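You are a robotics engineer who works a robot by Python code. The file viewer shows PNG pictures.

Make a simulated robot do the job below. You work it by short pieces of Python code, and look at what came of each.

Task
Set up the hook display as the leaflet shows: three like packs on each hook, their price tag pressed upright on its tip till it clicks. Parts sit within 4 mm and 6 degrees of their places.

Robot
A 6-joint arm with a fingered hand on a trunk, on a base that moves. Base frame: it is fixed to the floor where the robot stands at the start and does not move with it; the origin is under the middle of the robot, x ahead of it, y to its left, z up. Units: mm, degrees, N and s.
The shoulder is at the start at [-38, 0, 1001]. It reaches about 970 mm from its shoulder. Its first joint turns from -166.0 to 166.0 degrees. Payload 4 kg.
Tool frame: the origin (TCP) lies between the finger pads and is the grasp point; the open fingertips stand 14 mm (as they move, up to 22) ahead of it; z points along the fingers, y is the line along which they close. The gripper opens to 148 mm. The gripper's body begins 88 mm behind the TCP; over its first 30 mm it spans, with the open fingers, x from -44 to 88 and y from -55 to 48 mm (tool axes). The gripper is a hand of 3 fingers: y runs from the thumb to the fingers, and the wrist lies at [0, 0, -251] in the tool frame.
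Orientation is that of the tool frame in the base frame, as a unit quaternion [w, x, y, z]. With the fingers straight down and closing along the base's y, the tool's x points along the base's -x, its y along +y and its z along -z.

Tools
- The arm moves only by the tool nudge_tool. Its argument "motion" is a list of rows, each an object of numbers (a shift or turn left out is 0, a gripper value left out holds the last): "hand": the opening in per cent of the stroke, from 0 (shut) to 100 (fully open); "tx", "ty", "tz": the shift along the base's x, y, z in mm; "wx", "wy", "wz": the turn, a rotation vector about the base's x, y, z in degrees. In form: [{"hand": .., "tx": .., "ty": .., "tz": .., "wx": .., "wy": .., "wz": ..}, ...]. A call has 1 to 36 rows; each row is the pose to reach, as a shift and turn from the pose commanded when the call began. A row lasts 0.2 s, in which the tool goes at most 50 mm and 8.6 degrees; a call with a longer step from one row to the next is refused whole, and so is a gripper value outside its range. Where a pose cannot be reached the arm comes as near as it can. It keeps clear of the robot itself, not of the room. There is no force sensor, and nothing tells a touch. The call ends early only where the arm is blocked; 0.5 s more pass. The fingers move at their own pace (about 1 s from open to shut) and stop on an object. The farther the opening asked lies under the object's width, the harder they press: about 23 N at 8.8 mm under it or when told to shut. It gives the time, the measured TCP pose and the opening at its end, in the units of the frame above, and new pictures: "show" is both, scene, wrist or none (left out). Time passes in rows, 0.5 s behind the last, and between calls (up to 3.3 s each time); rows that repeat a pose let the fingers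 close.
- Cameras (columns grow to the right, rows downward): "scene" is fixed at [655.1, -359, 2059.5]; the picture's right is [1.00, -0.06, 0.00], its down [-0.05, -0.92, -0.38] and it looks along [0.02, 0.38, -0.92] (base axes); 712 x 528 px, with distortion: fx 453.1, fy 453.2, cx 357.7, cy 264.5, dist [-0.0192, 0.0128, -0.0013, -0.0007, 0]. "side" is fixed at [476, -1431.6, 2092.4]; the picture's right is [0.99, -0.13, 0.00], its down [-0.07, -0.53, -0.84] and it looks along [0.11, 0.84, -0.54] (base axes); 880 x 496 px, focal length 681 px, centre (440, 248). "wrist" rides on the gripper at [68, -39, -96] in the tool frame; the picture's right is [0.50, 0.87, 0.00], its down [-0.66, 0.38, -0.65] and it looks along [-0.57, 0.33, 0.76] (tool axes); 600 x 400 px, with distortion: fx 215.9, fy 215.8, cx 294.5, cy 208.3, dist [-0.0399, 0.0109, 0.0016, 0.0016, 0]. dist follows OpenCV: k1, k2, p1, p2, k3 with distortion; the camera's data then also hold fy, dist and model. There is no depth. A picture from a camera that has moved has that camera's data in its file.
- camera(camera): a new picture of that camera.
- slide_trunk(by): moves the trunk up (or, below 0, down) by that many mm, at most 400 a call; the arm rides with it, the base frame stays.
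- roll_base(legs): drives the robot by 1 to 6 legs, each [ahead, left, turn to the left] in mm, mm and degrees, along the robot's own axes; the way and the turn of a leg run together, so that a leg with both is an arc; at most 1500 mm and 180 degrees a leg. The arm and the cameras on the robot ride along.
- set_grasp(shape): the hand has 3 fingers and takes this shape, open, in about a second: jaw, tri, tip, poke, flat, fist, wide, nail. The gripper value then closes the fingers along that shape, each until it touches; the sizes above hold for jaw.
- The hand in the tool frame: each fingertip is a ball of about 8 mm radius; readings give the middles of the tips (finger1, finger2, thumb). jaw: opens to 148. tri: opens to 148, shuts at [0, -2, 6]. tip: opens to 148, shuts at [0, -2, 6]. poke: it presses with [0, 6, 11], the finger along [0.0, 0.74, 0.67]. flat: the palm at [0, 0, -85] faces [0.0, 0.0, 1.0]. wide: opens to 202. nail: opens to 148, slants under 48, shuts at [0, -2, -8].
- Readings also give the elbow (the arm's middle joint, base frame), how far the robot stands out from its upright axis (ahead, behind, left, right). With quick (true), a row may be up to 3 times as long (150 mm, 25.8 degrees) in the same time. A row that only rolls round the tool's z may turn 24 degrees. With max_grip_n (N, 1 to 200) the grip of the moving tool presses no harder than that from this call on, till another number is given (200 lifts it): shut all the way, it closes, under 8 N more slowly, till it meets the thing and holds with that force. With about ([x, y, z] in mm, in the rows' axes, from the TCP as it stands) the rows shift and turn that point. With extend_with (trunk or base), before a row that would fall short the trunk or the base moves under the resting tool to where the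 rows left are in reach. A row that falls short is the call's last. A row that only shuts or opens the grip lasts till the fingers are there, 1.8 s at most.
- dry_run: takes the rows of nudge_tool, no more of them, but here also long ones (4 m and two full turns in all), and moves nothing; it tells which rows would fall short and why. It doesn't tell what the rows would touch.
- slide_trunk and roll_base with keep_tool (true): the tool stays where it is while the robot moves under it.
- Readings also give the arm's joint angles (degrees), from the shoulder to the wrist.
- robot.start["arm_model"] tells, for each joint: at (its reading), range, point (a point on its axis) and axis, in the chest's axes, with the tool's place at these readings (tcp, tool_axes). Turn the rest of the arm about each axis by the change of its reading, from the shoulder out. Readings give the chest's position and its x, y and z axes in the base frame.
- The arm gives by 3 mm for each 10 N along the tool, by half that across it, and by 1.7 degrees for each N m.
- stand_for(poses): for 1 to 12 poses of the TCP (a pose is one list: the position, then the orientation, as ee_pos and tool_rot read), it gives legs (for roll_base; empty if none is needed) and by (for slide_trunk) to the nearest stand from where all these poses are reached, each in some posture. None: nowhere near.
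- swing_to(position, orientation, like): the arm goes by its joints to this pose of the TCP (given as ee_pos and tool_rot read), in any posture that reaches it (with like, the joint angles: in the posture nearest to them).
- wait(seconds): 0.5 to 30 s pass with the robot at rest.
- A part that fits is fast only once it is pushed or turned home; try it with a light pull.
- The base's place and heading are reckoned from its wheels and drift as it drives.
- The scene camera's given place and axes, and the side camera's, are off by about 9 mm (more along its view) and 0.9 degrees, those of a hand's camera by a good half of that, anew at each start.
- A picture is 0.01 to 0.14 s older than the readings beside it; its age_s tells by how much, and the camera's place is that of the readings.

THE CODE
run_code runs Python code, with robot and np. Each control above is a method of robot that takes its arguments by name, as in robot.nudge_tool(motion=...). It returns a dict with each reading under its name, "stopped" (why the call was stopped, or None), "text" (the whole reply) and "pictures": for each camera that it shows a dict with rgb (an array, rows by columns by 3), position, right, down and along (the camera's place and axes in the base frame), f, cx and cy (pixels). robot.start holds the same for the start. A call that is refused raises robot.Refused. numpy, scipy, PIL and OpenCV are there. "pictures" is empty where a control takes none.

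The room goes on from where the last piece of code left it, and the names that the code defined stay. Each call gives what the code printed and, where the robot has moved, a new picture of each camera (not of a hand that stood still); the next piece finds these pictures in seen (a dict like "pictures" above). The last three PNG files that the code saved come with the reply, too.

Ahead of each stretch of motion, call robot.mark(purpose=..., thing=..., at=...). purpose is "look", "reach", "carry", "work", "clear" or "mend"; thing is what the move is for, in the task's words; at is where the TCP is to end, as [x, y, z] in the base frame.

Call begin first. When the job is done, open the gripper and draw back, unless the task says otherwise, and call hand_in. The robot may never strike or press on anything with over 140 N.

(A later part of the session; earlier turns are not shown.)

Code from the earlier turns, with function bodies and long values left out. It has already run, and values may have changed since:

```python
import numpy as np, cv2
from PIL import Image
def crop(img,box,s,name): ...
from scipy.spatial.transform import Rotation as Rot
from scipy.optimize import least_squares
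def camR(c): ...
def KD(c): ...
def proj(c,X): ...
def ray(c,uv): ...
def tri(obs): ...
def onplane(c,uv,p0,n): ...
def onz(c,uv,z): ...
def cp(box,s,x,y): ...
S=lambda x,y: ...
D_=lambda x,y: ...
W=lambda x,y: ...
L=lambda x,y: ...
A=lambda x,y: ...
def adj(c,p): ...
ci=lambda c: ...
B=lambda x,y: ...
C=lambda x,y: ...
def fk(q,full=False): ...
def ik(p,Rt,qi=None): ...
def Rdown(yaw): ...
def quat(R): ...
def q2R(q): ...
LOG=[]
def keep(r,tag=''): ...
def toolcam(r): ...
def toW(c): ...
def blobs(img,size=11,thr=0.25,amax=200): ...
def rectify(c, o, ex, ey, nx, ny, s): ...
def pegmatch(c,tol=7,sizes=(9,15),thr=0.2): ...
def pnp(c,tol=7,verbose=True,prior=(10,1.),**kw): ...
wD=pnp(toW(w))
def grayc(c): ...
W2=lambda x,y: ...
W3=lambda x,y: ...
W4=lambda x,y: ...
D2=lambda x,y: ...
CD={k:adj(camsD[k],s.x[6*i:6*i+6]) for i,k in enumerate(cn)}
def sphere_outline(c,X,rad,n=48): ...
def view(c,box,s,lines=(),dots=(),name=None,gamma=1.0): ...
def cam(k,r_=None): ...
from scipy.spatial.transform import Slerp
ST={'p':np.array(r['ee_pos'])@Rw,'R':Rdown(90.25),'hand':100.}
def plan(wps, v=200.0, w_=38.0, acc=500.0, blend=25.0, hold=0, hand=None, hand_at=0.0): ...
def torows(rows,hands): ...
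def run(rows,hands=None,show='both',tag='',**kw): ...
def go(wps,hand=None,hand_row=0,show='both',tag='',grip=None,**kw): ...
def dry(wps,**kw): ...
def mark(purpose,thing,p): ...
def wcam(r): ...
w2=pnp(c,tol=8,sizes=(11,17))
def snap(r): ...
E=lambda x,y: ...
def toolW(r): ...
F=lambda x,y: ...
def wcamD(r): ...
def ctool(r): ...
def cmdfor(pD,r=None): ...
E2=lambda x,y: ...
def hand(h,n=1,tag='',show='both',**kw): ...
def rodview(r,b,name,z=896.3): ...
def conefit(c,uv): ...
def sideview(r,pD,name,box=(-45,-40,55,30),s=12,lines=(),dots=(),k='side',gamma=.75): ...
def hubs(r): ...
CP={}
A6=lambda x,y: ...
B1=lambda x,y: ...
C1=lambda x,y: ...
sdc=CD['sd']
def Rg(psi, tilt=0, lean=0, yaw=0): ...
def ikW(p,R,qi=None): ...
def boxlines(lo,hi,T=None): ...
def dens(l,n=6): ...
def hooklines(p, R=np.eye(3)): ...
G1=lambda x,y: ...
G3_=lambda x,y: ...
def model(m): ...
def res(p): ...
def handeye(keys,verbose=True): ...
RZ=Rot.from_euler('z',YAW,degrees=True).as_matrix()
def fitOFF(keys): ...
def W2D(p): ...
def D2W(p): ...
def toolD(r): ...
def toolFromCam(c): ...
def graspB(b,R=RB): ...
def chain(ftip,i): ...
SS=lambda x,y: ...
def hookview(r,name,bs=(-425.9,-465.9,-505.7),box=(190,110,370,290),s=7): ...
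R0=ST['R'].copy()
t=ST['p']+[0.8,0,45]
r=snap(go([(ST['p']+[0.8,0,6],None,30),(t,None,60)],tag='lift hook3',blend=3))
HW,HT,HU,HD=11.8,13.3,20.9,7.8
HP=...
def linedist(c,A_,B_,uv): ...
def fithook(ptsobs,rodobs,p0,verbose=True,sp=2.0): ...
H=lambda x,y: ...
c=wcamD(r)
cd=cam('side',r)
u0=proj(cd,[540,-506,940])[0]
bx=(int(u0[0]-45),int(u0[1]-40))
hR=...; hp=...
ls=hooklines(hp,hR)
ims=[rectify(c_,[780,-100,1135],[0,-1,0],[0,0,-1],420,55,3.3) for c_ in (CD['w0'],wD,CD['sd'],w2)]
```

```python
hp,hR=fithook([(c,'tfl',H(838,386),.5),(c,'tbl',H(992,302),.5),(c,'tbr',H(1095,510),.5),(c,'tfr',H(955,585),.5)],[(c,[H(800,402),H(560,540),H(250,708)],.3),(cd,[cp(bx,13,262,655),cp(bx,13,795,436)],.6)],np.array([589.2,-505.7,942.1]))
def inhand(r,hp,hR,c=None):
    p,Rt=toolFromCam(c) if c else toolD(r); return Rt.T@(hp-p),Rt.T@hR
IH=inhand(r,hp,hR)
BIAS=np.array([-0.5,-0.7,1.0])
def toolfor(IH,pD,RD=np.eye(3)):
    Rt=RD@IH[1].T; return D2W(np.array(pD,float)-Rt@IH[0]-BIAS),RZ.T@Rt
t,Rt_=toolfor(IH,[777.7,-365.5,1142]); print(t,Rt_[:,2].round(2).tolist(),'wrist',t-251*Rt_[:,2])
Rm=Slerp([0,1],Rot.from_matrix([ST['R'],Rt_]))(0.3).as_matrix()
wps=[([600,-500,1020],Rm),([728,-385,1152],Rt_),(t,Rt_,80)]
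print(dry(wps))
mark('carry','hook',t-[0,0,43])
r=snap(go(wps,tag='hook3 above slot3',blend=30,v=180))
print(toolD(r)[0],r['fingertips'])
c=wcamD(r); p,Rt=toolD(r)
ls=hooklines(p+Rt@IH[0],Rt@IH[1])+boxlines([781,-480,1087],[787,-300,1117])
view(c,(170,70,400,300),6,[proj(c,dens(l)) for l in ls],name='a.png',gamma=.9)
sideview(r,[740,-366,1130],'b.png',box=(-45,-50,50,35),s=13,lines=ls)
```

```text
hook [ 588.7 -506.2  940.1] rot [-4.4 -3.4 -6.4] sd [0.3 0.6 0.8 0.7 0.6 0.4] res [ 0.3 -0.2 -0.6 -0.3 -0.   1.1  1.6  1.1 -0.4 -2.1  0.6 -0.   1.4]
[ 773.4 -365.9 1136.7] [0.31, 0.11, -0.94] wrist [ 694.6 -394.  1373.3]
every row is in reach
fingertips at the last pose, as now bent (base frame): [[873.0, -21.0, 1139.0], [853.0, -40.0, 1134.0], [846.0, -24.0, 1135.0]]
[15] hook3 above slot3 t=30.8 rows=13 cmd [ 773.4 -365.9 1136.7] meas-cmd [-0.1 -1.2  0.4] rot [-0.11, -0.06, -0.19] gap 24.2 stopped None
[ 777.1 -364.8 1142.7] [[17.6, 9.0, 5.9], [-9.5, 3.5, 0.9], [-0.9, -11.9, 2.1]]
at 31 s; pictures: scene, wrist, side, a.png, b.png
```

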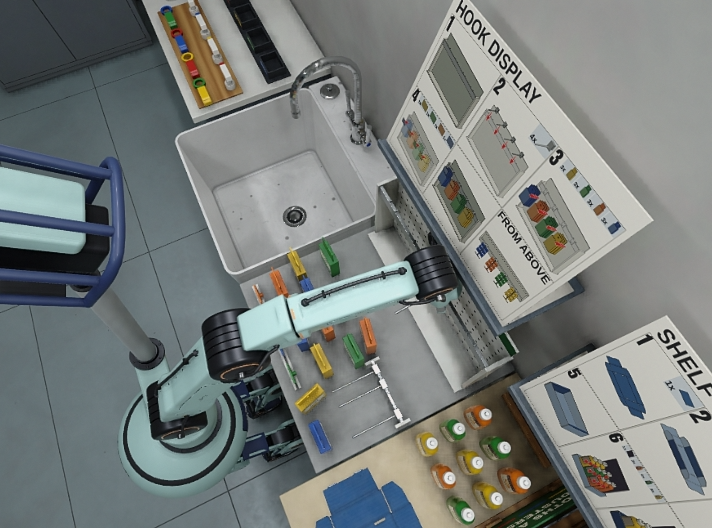

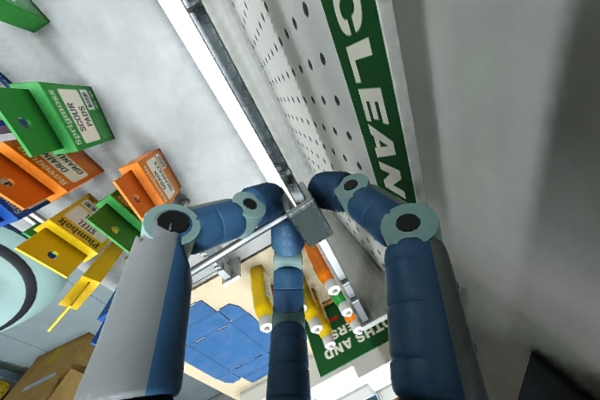

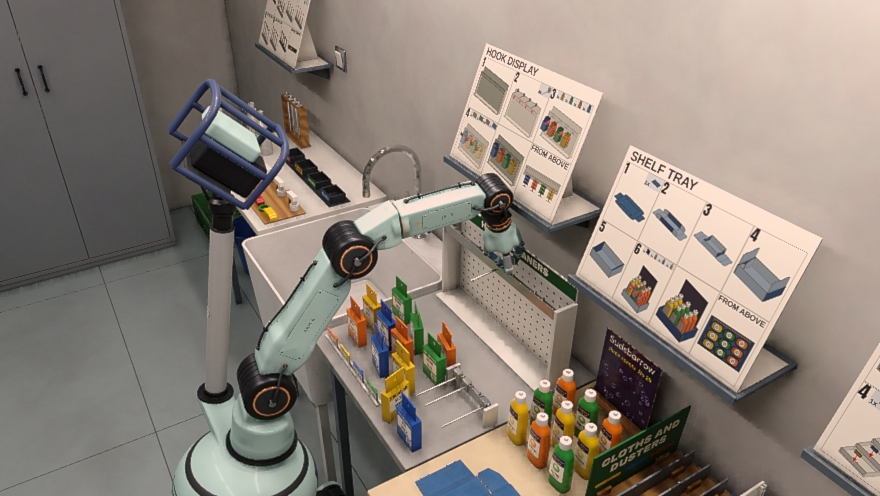

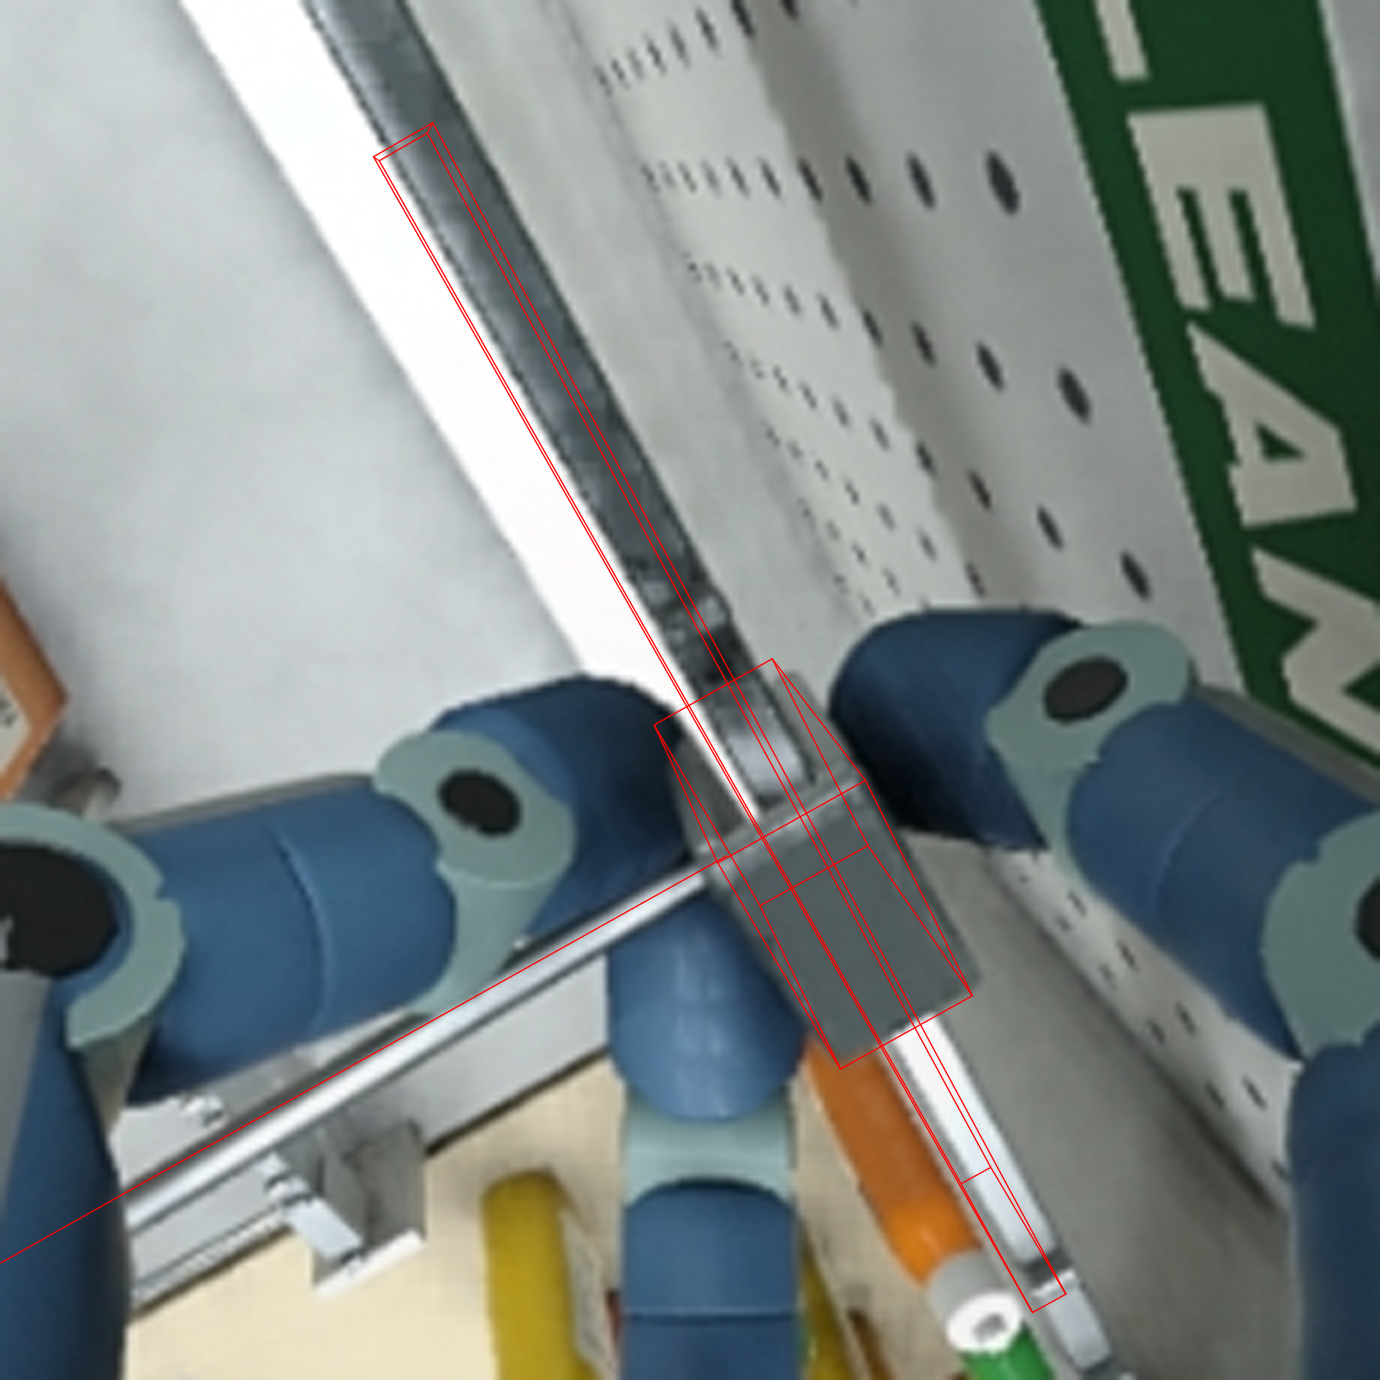

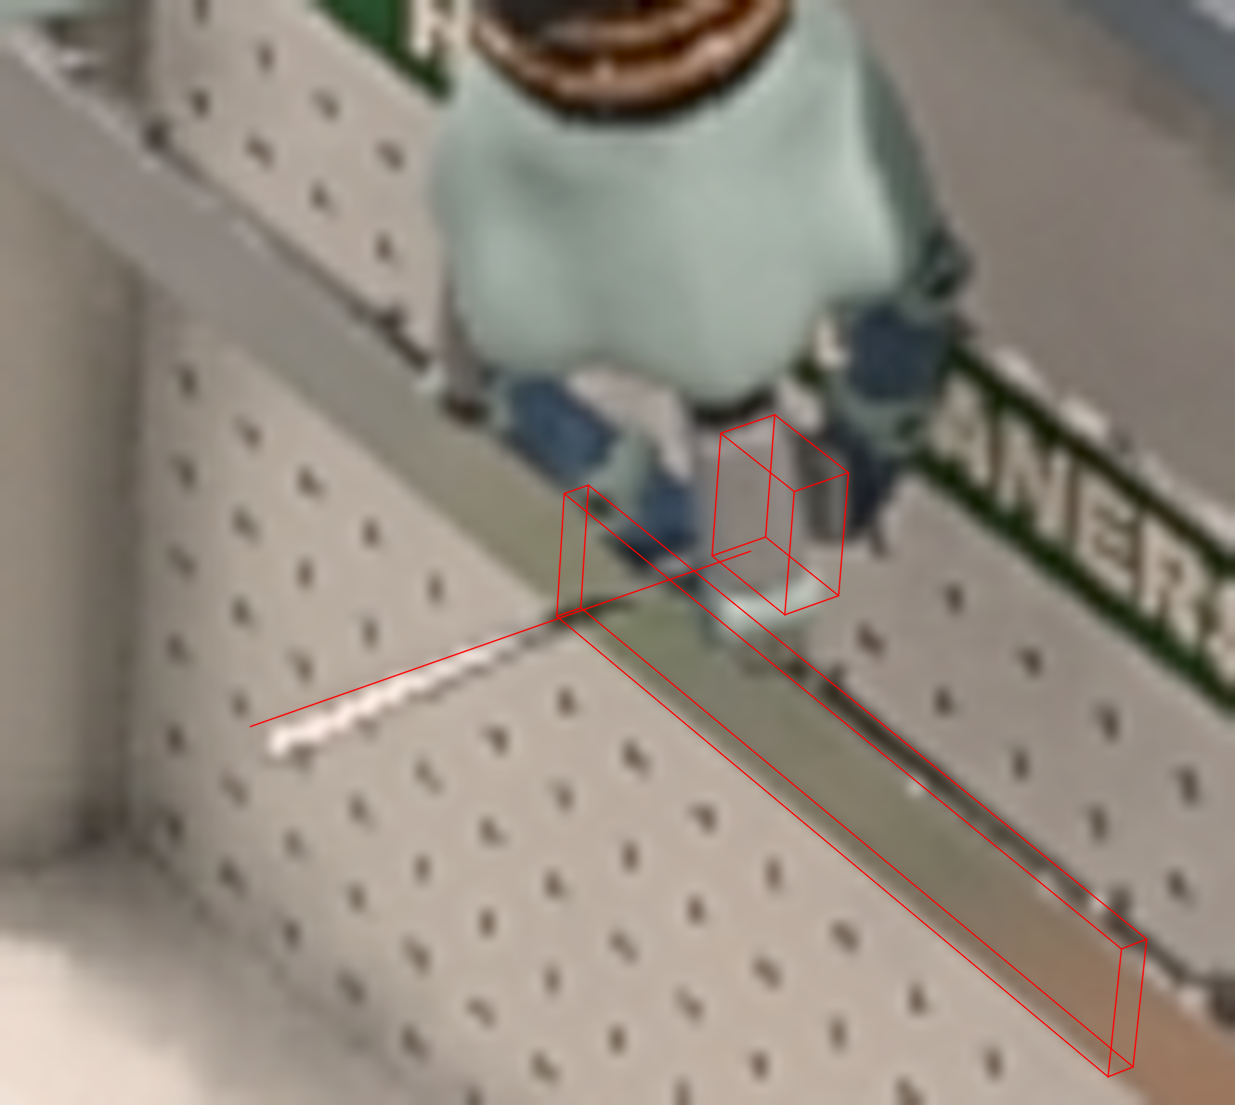

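```python
c=pnp(wcamD(r),tol=5,sizes=(9,15,21),prior=(1,.2)); CP[15]=c
print(toolFromCam(c)[0],toolD(r)[0])
view(c,(260,150,350,260),12,name='a.png',gamma=.7)
im=rectify(c,[750,-215,1116],[0,-1,0],[1,0,0],330,70,4)
for b in range(-220,-545,-10): cv2.line(im,(int((-215-b)*4),0),(int((-215-b)*4),20 if b%50==0 else 8),(255,0,0))
Image.fromarray((255*(im/255.)**.7).astype(np.uint8)).save('b.png')
view(c,(170,0,250,80),12,name='c.png',gamma=.7);
```

```text
pnp n 58 / 63 rms 0.21 d [-0.1, 0.45, -0.79, -0.15, 0.01, -0.05] sd [0.09, 0.09, 0.1, 0.02, 0.02, 0.02]
[ 776.9 -364.6 1142.1] [ 777.1 -364.8 1142.7]
at 31 s; pictures: a.png, b.png, c.png
```

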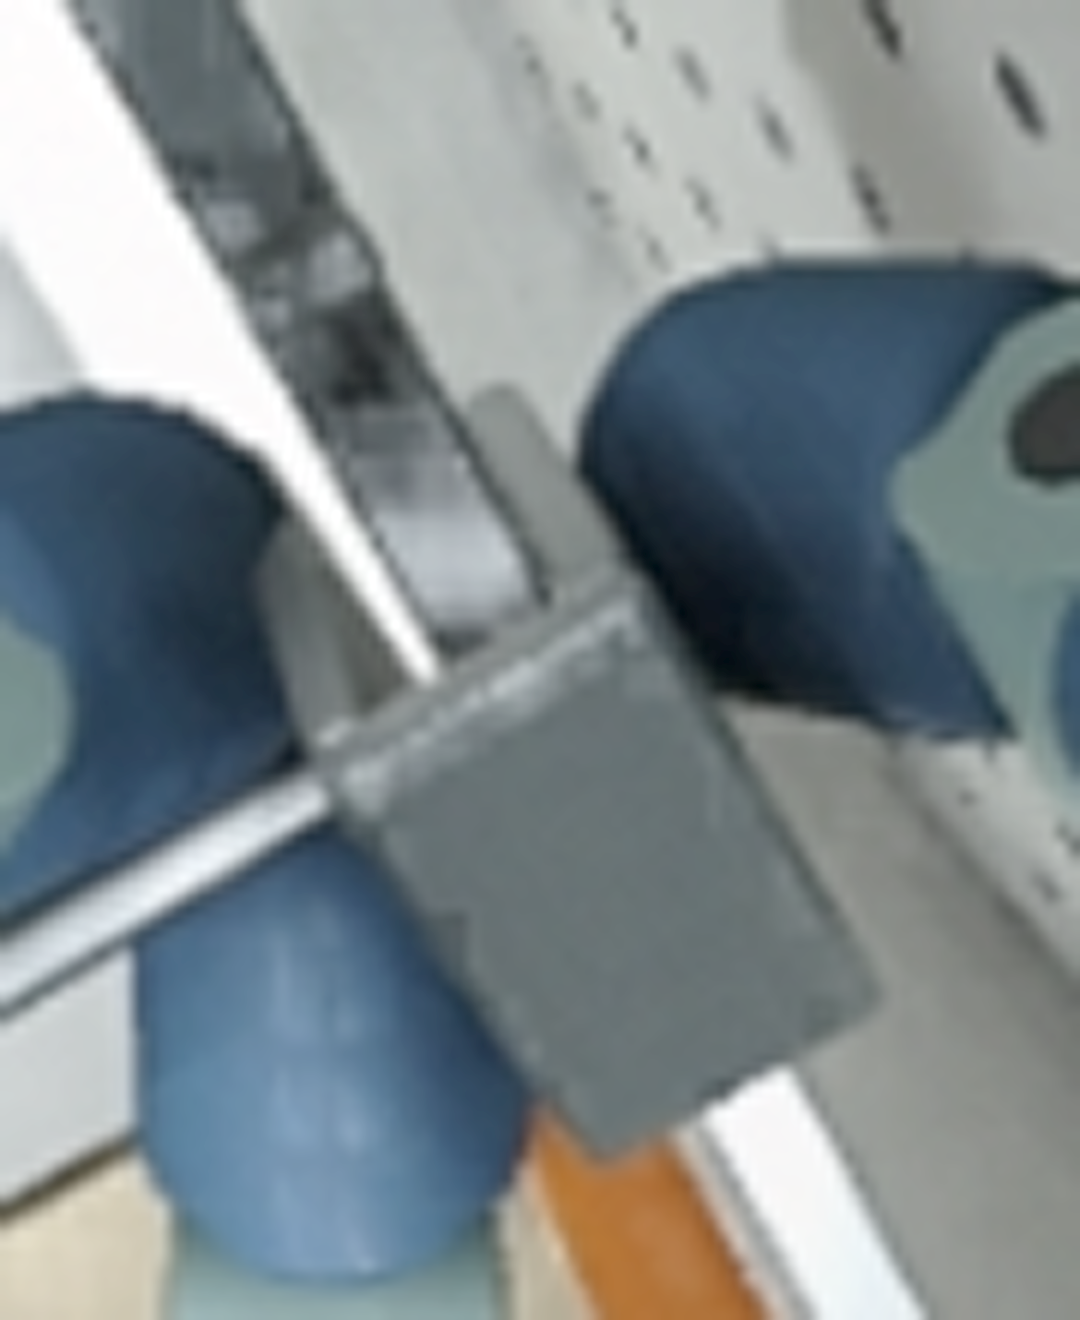

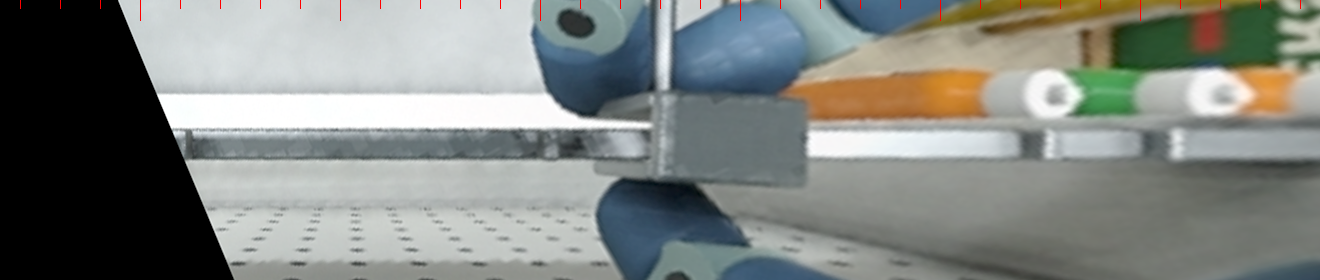

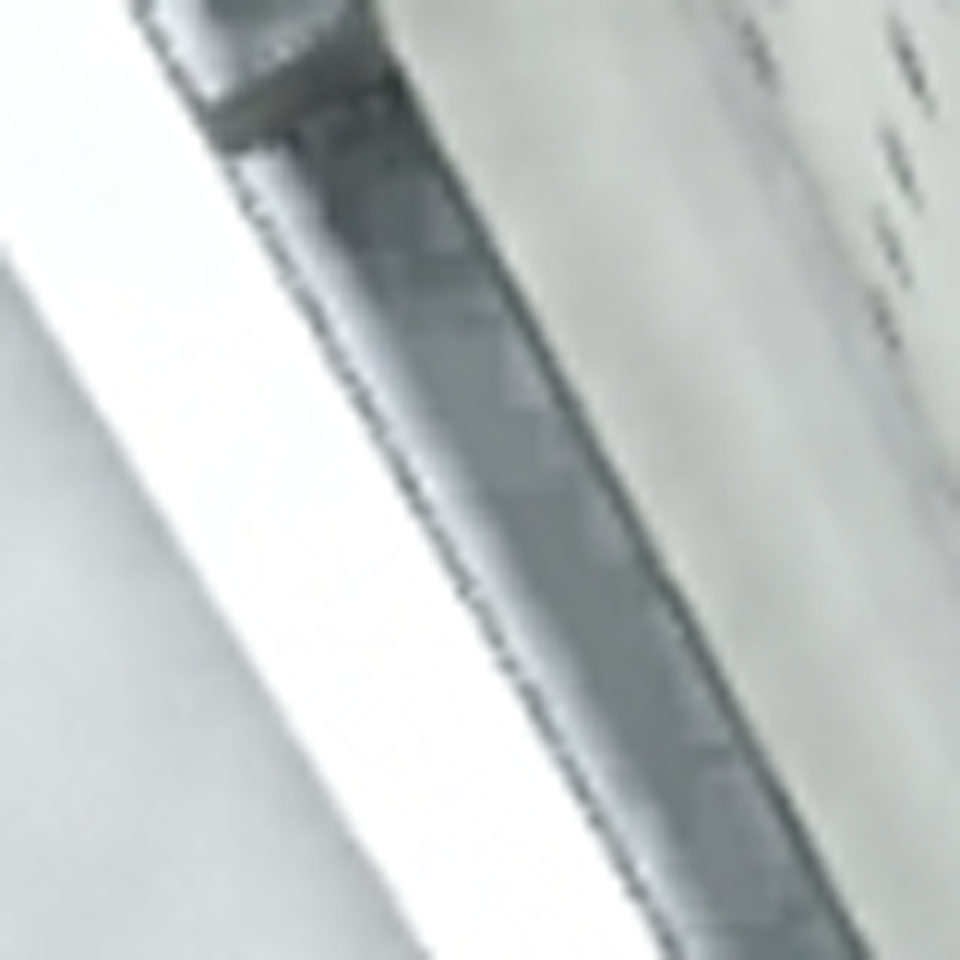

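```python
H=lambda x,y:cp((260,150),12,x,y); Hb=lambda x,y:cp((170,70),6,x,y)
cd=cam('side',r); u0=proj(cd,[740,-366,1130])[0]; bx=(int(u0[0]-45),int(u0[1]-50))
hp,hR=fithook([(c,'tfl',H(328,793),.5),(c,'tbl',H(640,608),.5),(c,'tbr',H(882,997),.5),(c,'tfr',H(603,1163),.5),(cd,'tip',cp(bx,13,270,746),.4)],[(c,[H(320,792),H(0,970),Hb(400,1068),Hb(135,1215)],.3),(cd,[cp(bx,13,450,678)],.4)],np.array([777.7,-365.5,1142]))
for k,uv in {'back outer':H(512,383),'back inner':H(470,405),'front inner':H(300,512),'front outer':H(258,570)}.items():
    x=onplane(c,uv,hp+hR@[0,HW,0],hR[:,1]); print(k,x,hR.T@(x-hp))
for k,uv in {'top back inner':H(552,603),'top front inner':H(368,718)}.items():
    x=onplane(c,uv,hp+hR@[0,HW,0],hR[:,1]); print(k,x,hR.T@(x-hp))
for uv in (H(65,0),H(240,0),H(365,520),H(520,530),H(790,1070),H(715,1115),H(685,1125)): print('rail',onz(c,uv,1116))
print(c['position'])
ls=hooklines(hp,hR)
view(c,(260,150,350,260),12,[proj(c,dens(l)) for l in ls],name='a.png',gamma=.7)
# stand rail from LOG[14]
c14=wcamD(LOG[14]); H14=lambda x,y:cp((170,160),7,x,y)
print('stand rail',onz(c14,H14(755,122),915),onz(c14,H14(812,88),915),onz(c14,H14(885,298),915),onz(c14,H14(932,265),915))
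```

```text
hook [ 777.5 -364.9 1141.4] rot [ 0.7 -0.8  3. ] sd [0.3 0.8 1.1 1.2 0.8 0.6] res [ 2.2 -0.8 -0.4 -0.3 -1.2  2.6  1.   1.5 -0.1  1.  -3.   1.4 -6.5  0.8 -0.4]
back outer [ 791.3 -352.4 1140.4] [14.4 11.8 -1.3]
back inner [ 789.2 -352.5 1140. ] [12.3 11.8 -1.7]
front inner [ 780. -353. 1140.] [ 3.1 11.8 -1.6]
front outer [ 777.2 -353.1 1142.8] [ 0.3 11.8  1.2]
top back inner [ 787.2 -352.8 1159. ] [10.6 11.8 17.3]
top front inner [ 778.7 -353.2 1159. ] [ 2.1 11.8 17.5]
rail [ 782.2 -333.2 1116. ]
rail [ 789.9 -337.6 1116. ]
rail [ 782.5 -366.7 1116. ]
rail [ 789.9 -372.1 1116. ]
rail [ 789.1 -417.3 1116. ]
rail [ 783.3 -417.6 1116. ]
rail [ 781.3 -417.1 1116. ]
[ 782.3 -302.2 1247.5]
stand rail [ 594.5 -495.4  915. ] [ 600.6 -496.1  915. ] [ 594.6 -519.3  915. ] [ 600.3 -519.5  915. ]
at 31 s; pictures: a.png
```

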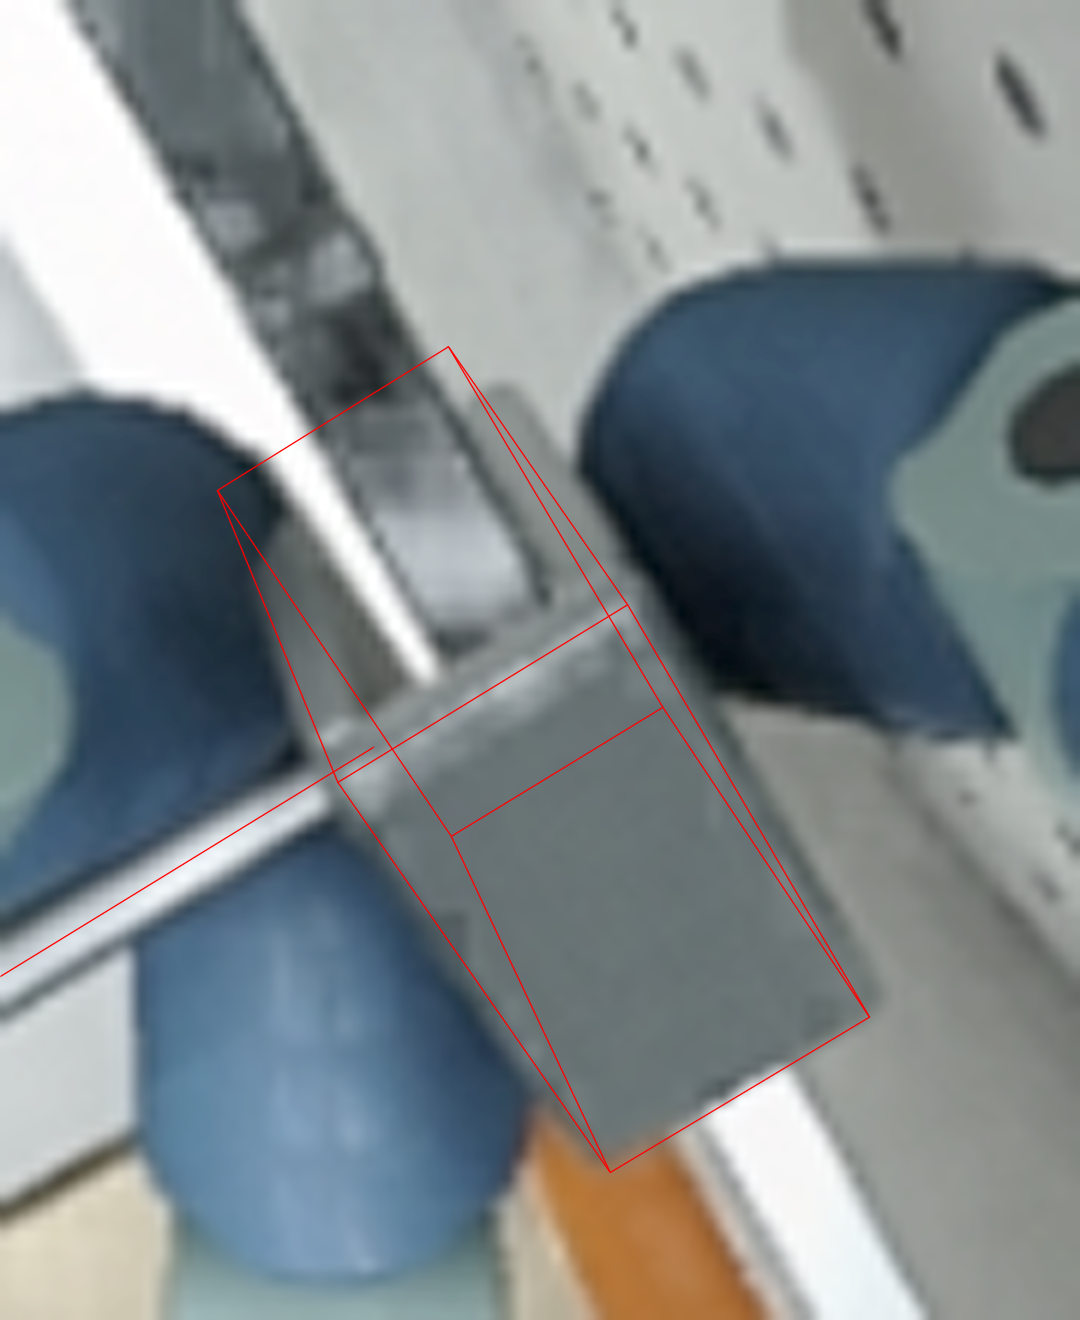

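```python
def movepiv(piv,dp,drot,r_=None,c=None):
    # new commanded pose after turning by drot (deg, display axes) about the point piv and shifting it by dp
    p,_=toolFromCam(c) if c else toolD(r_ or LOG[-1]); Q=Rot.from_rotvec(np.radians(drot)).as_matrix()
    pn=np.array(piv)+Q@(p-np.array(piv))+dp
    return ST['p']+RZ.T@(pn-p),Q@ST['R']
t,Rn=movepiv([785,-364.9,1141],[1.3,-1.0,0],[0,0,-3],c=c)
mark('carry','hook',t-[0,0,43])
r=snap(go([(t-[0,0,10],Rn,40),(t-[0,0,29],Rn,25)],tag='hook3 engaging',blend=3))
print(toolD(r)[0],r['fingertips'])
c=pnp(wcamD(r),tol=5,sizes=(9,15,21),prior=(1,.2)); print(toolFromCam(c)[0])
view(c,(250,140,360,270),10,name='a.png',gamma=.7)
sideview(r,[740,-366,1110],'b.png',box=(-45,-50,50,35),s=11,lines=[[[780,-366,1112.4],[663.5,-366,1111]]])
```

```text
[16] hook3 engaging t=32.5 rows=6 cmd [ 774.7 -366.4 1107.7] meas-cmd [-1.5 -1.6  0.7] rot [-0.15, 0.15, 0.16] gap 22.6 stopped None
[ 778.  -365.7 1113.5] [[17.2, 8.4, 4.8], [-9.3, 2.6, 2.3], [-0.9, -11.9, 2.1]]
pnp n 57 / 61 rms 0.20 d [0.1, 0.68, -0.07, -0.31, 0.05, -0.14] sd [0.09, 0.08, 0.09, 0.02, 0.02, 0.03]
[ 777.9 -365.6 1113.7]
at 32 s; pictures: scene, wrist, side, a.png, b.png
```

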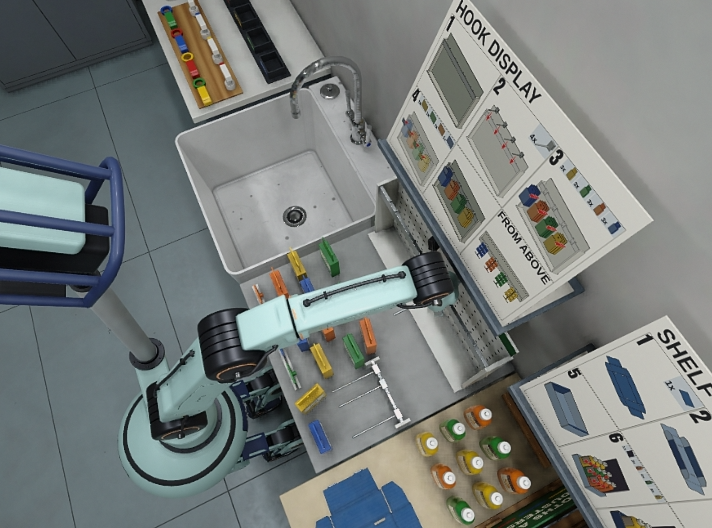

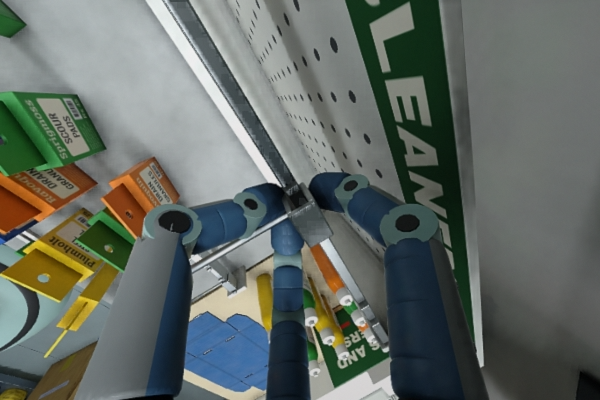

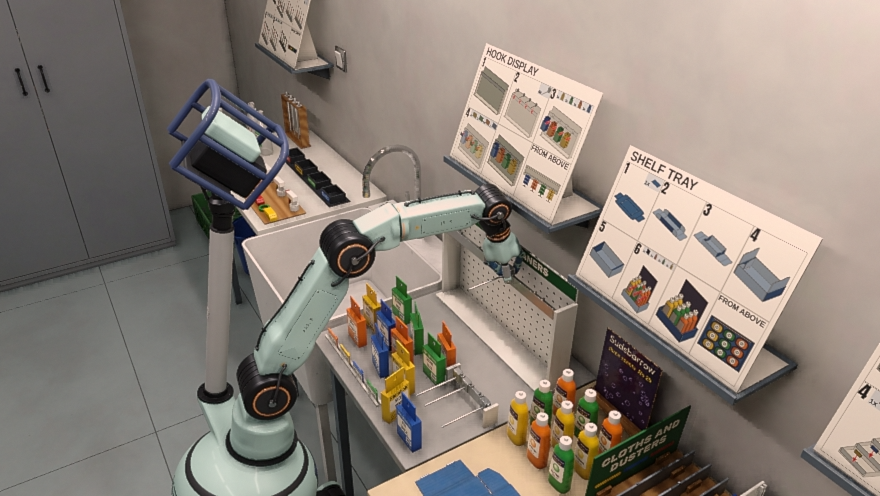

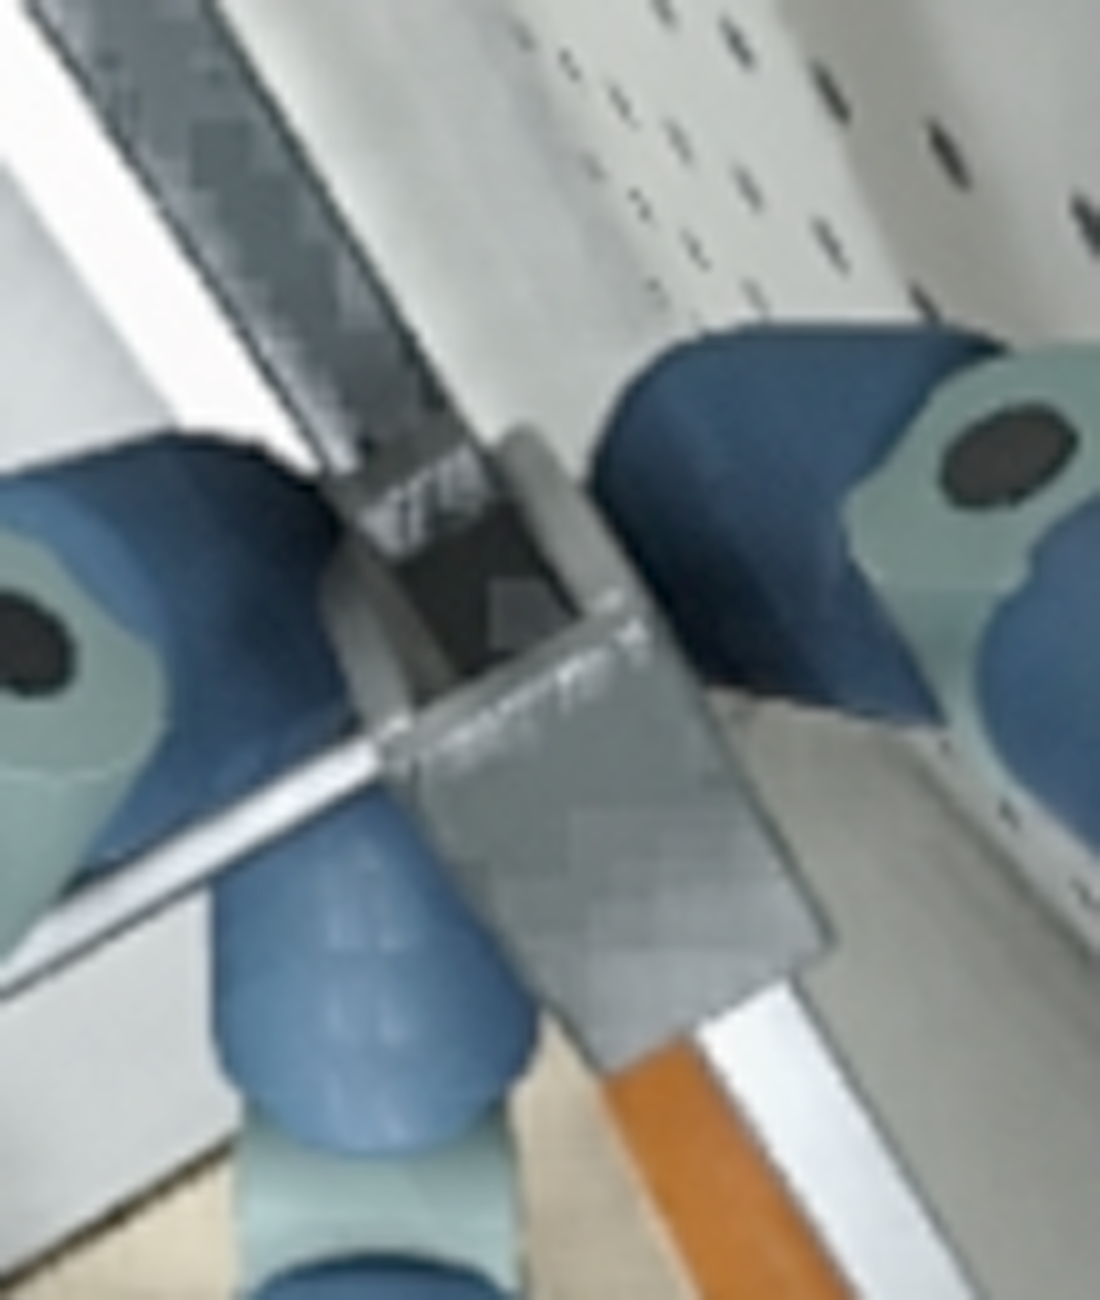

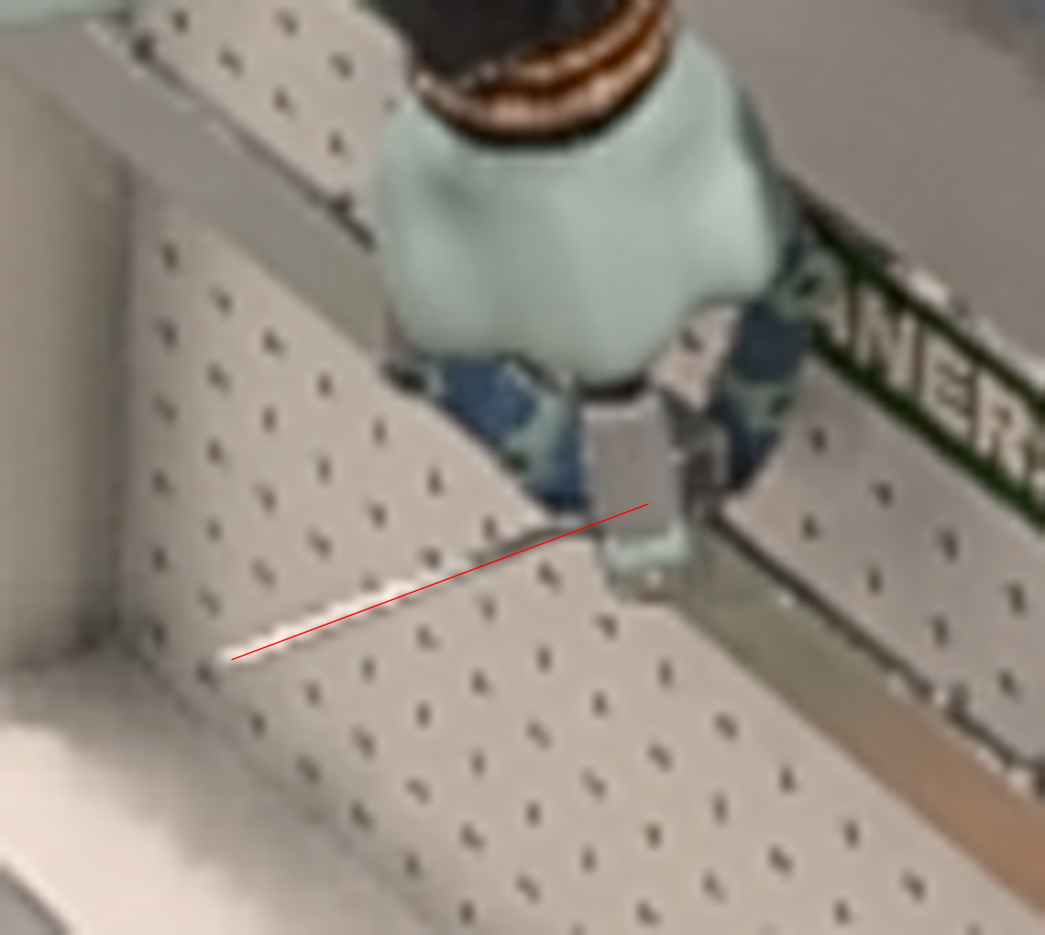

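```python
t=ST['p']+[0.4,0,-16.5]
mark('carry','hook',t)
r=snap(go([(t,None,25)],tag='hook3 seated'))
print(toolD(r)[0],r['fingertips'])
c=pnp(wcamD(r),tol=5,sizes=(9,15,21),prior=(1,.2)); print(toolFromCam(c)[0]); CP[len(LOG)-1]=c
view(c,(250,140,360,270),10,name='a.png',gamma=.7)
```

```text
[17] hook3 seated t=33.7 rows=4 cmd [ 775.1 -366.4 1091.2] meas-cmd [ 0.6 -2.2  1.8] rot [-0.04, 0.16, 0.18] gap 21.5 stopped None
[ 779.2 -365.9 1098.1] [[17.6, 9.2, 5.8], [-8.8, 1.6, 2.3], [-0.9, -11.9, 2.1]]
pnp n 55 / 61 rms 0.19 d [-0.96, -0.09, -1.0, -0.19, 0.01, -0.06] sd [0.09, 0.07, 0.08, 0.02, 0.02, 0.03]
[ 778.2 -366.3 1097.3]
at 34 s; pictures: scene, wrist, side, a.png
```

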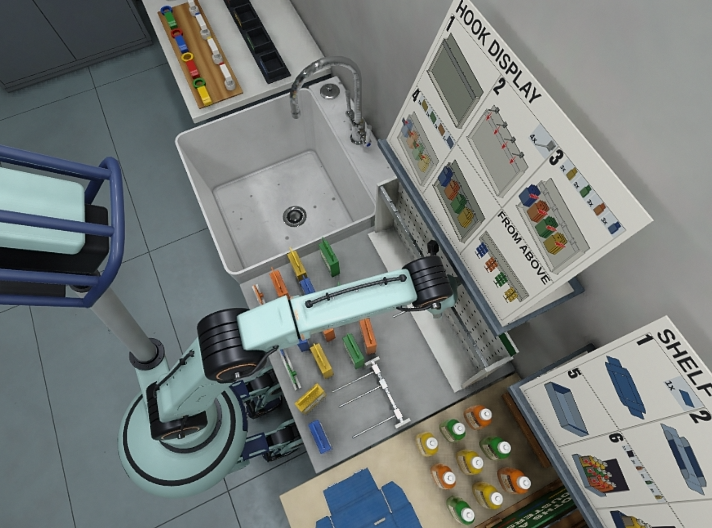

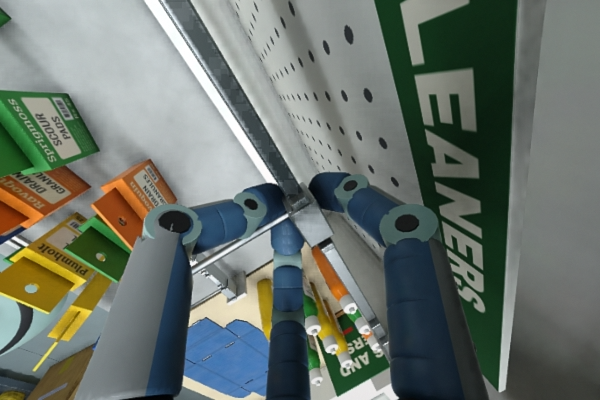

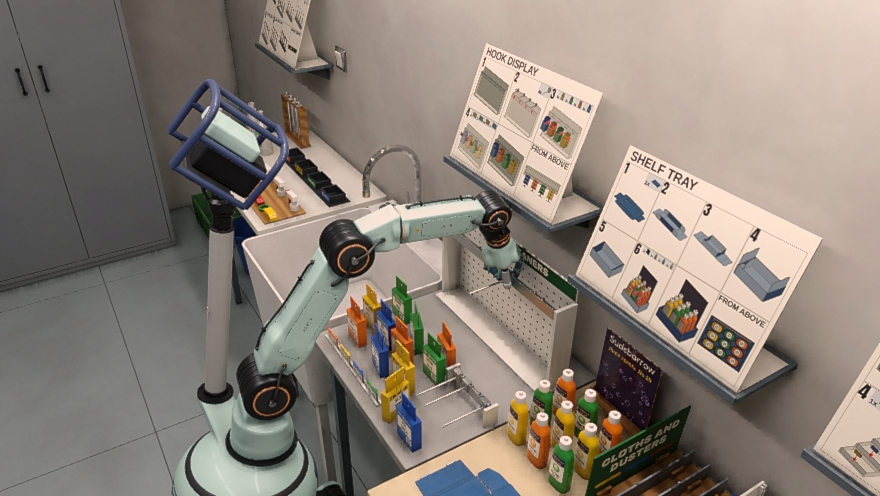

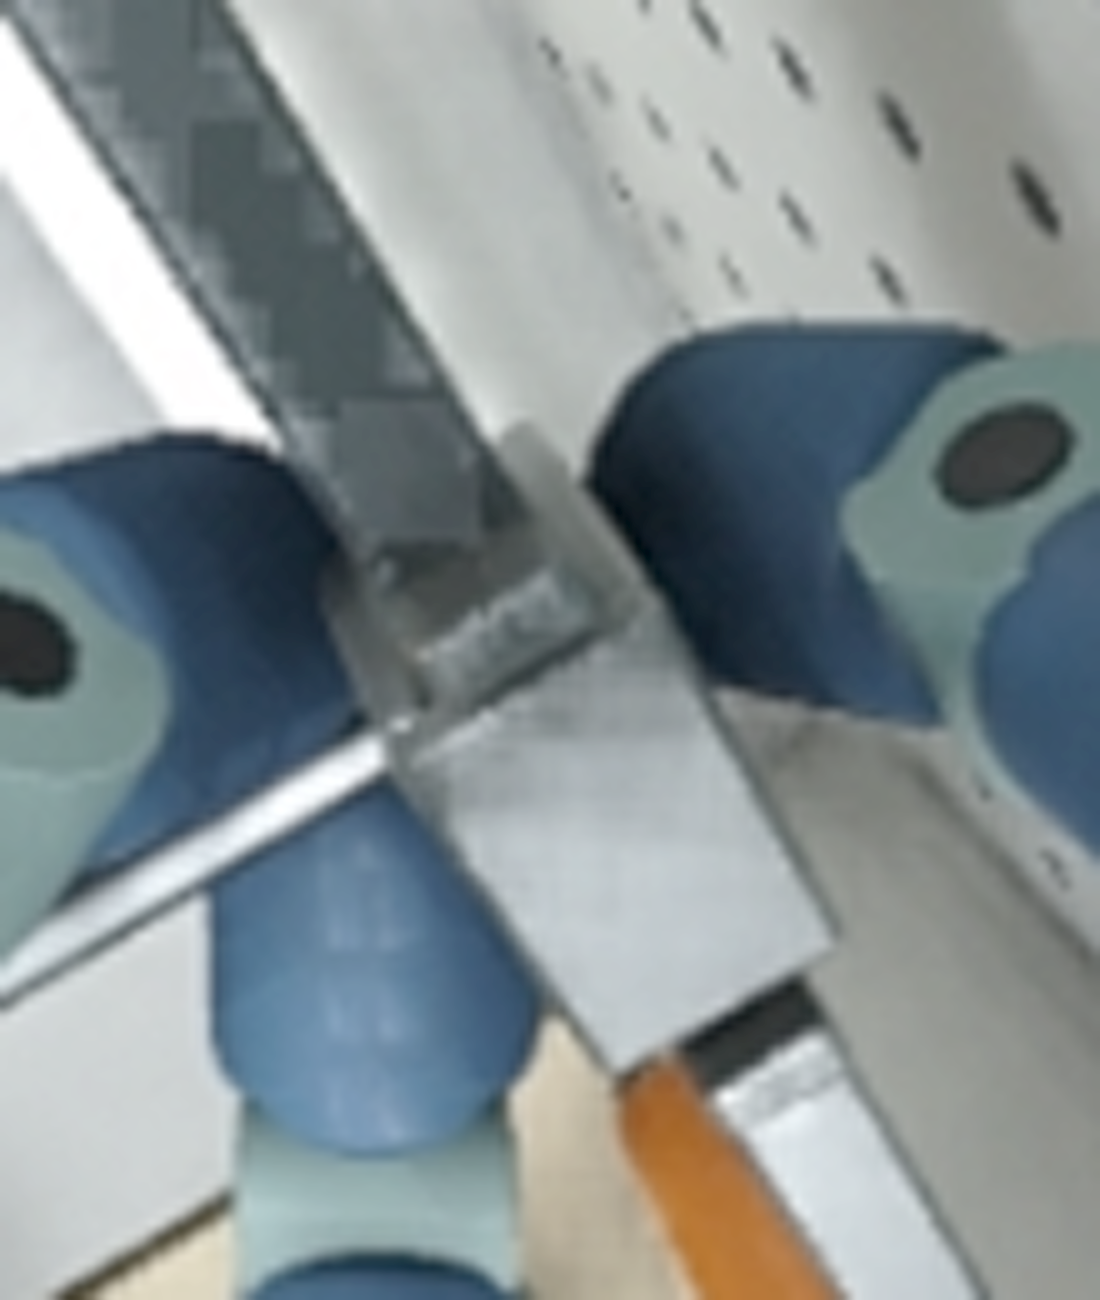

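```python
p0=ST['p'].copy(); R0=ST['R'].copy()
mark('clear','hook',p0+[0,0,45])
rows=[(p0+[0,0,-0.8],R0),(p0+[0.5,0,-0.8],R0),(p0+[1.5,0,-0.8],R0)]
ST['p']=rows[-1][0]; rows2=plan([(p0+[1.5,0,45],R0,110)]); ST['p']=p0
r=snap(run(rows+rows2,[None,23,None]+[None]*len(rows2),tag='released hook3'))
c=pnp(wcamD(r),tol=5,sizes=(9,15,21),prior=(1,.2)); print(toolFromCam(c)[0]); CP[len(LOG)-1]=c
ls=hooklines([779.5,-366,1098.6])
view(c,(170,120,360,300),7,[proj(c,dens(l)) for l in ls],name='a.png',gamma=.7)
sideview(r,[740,-366,1110],'b.png',box=(-45,-50,50,35),s=11,lines=ls)
```

```text
[18] released hook3 t=36.0 rows=7 cmd [ 776.6 -366.4 1136.2] meas-cmd [ 0.5 -0.6  0.8] rot [-0.02, -0.07, 0.17] gap 33.5 stopped None
pnp n 61 / 68 rms 0.22 d [-0.27, 0.0, -0.52, -0.12, -0.03, -0.04] sd [0.09, 0.08, 0.08, 0.02, 0.02, 0.02]
[ 779.5 -365.6 1142.1]
at 36 s; pictures: scene, wrist, side, a.png, b.png
```

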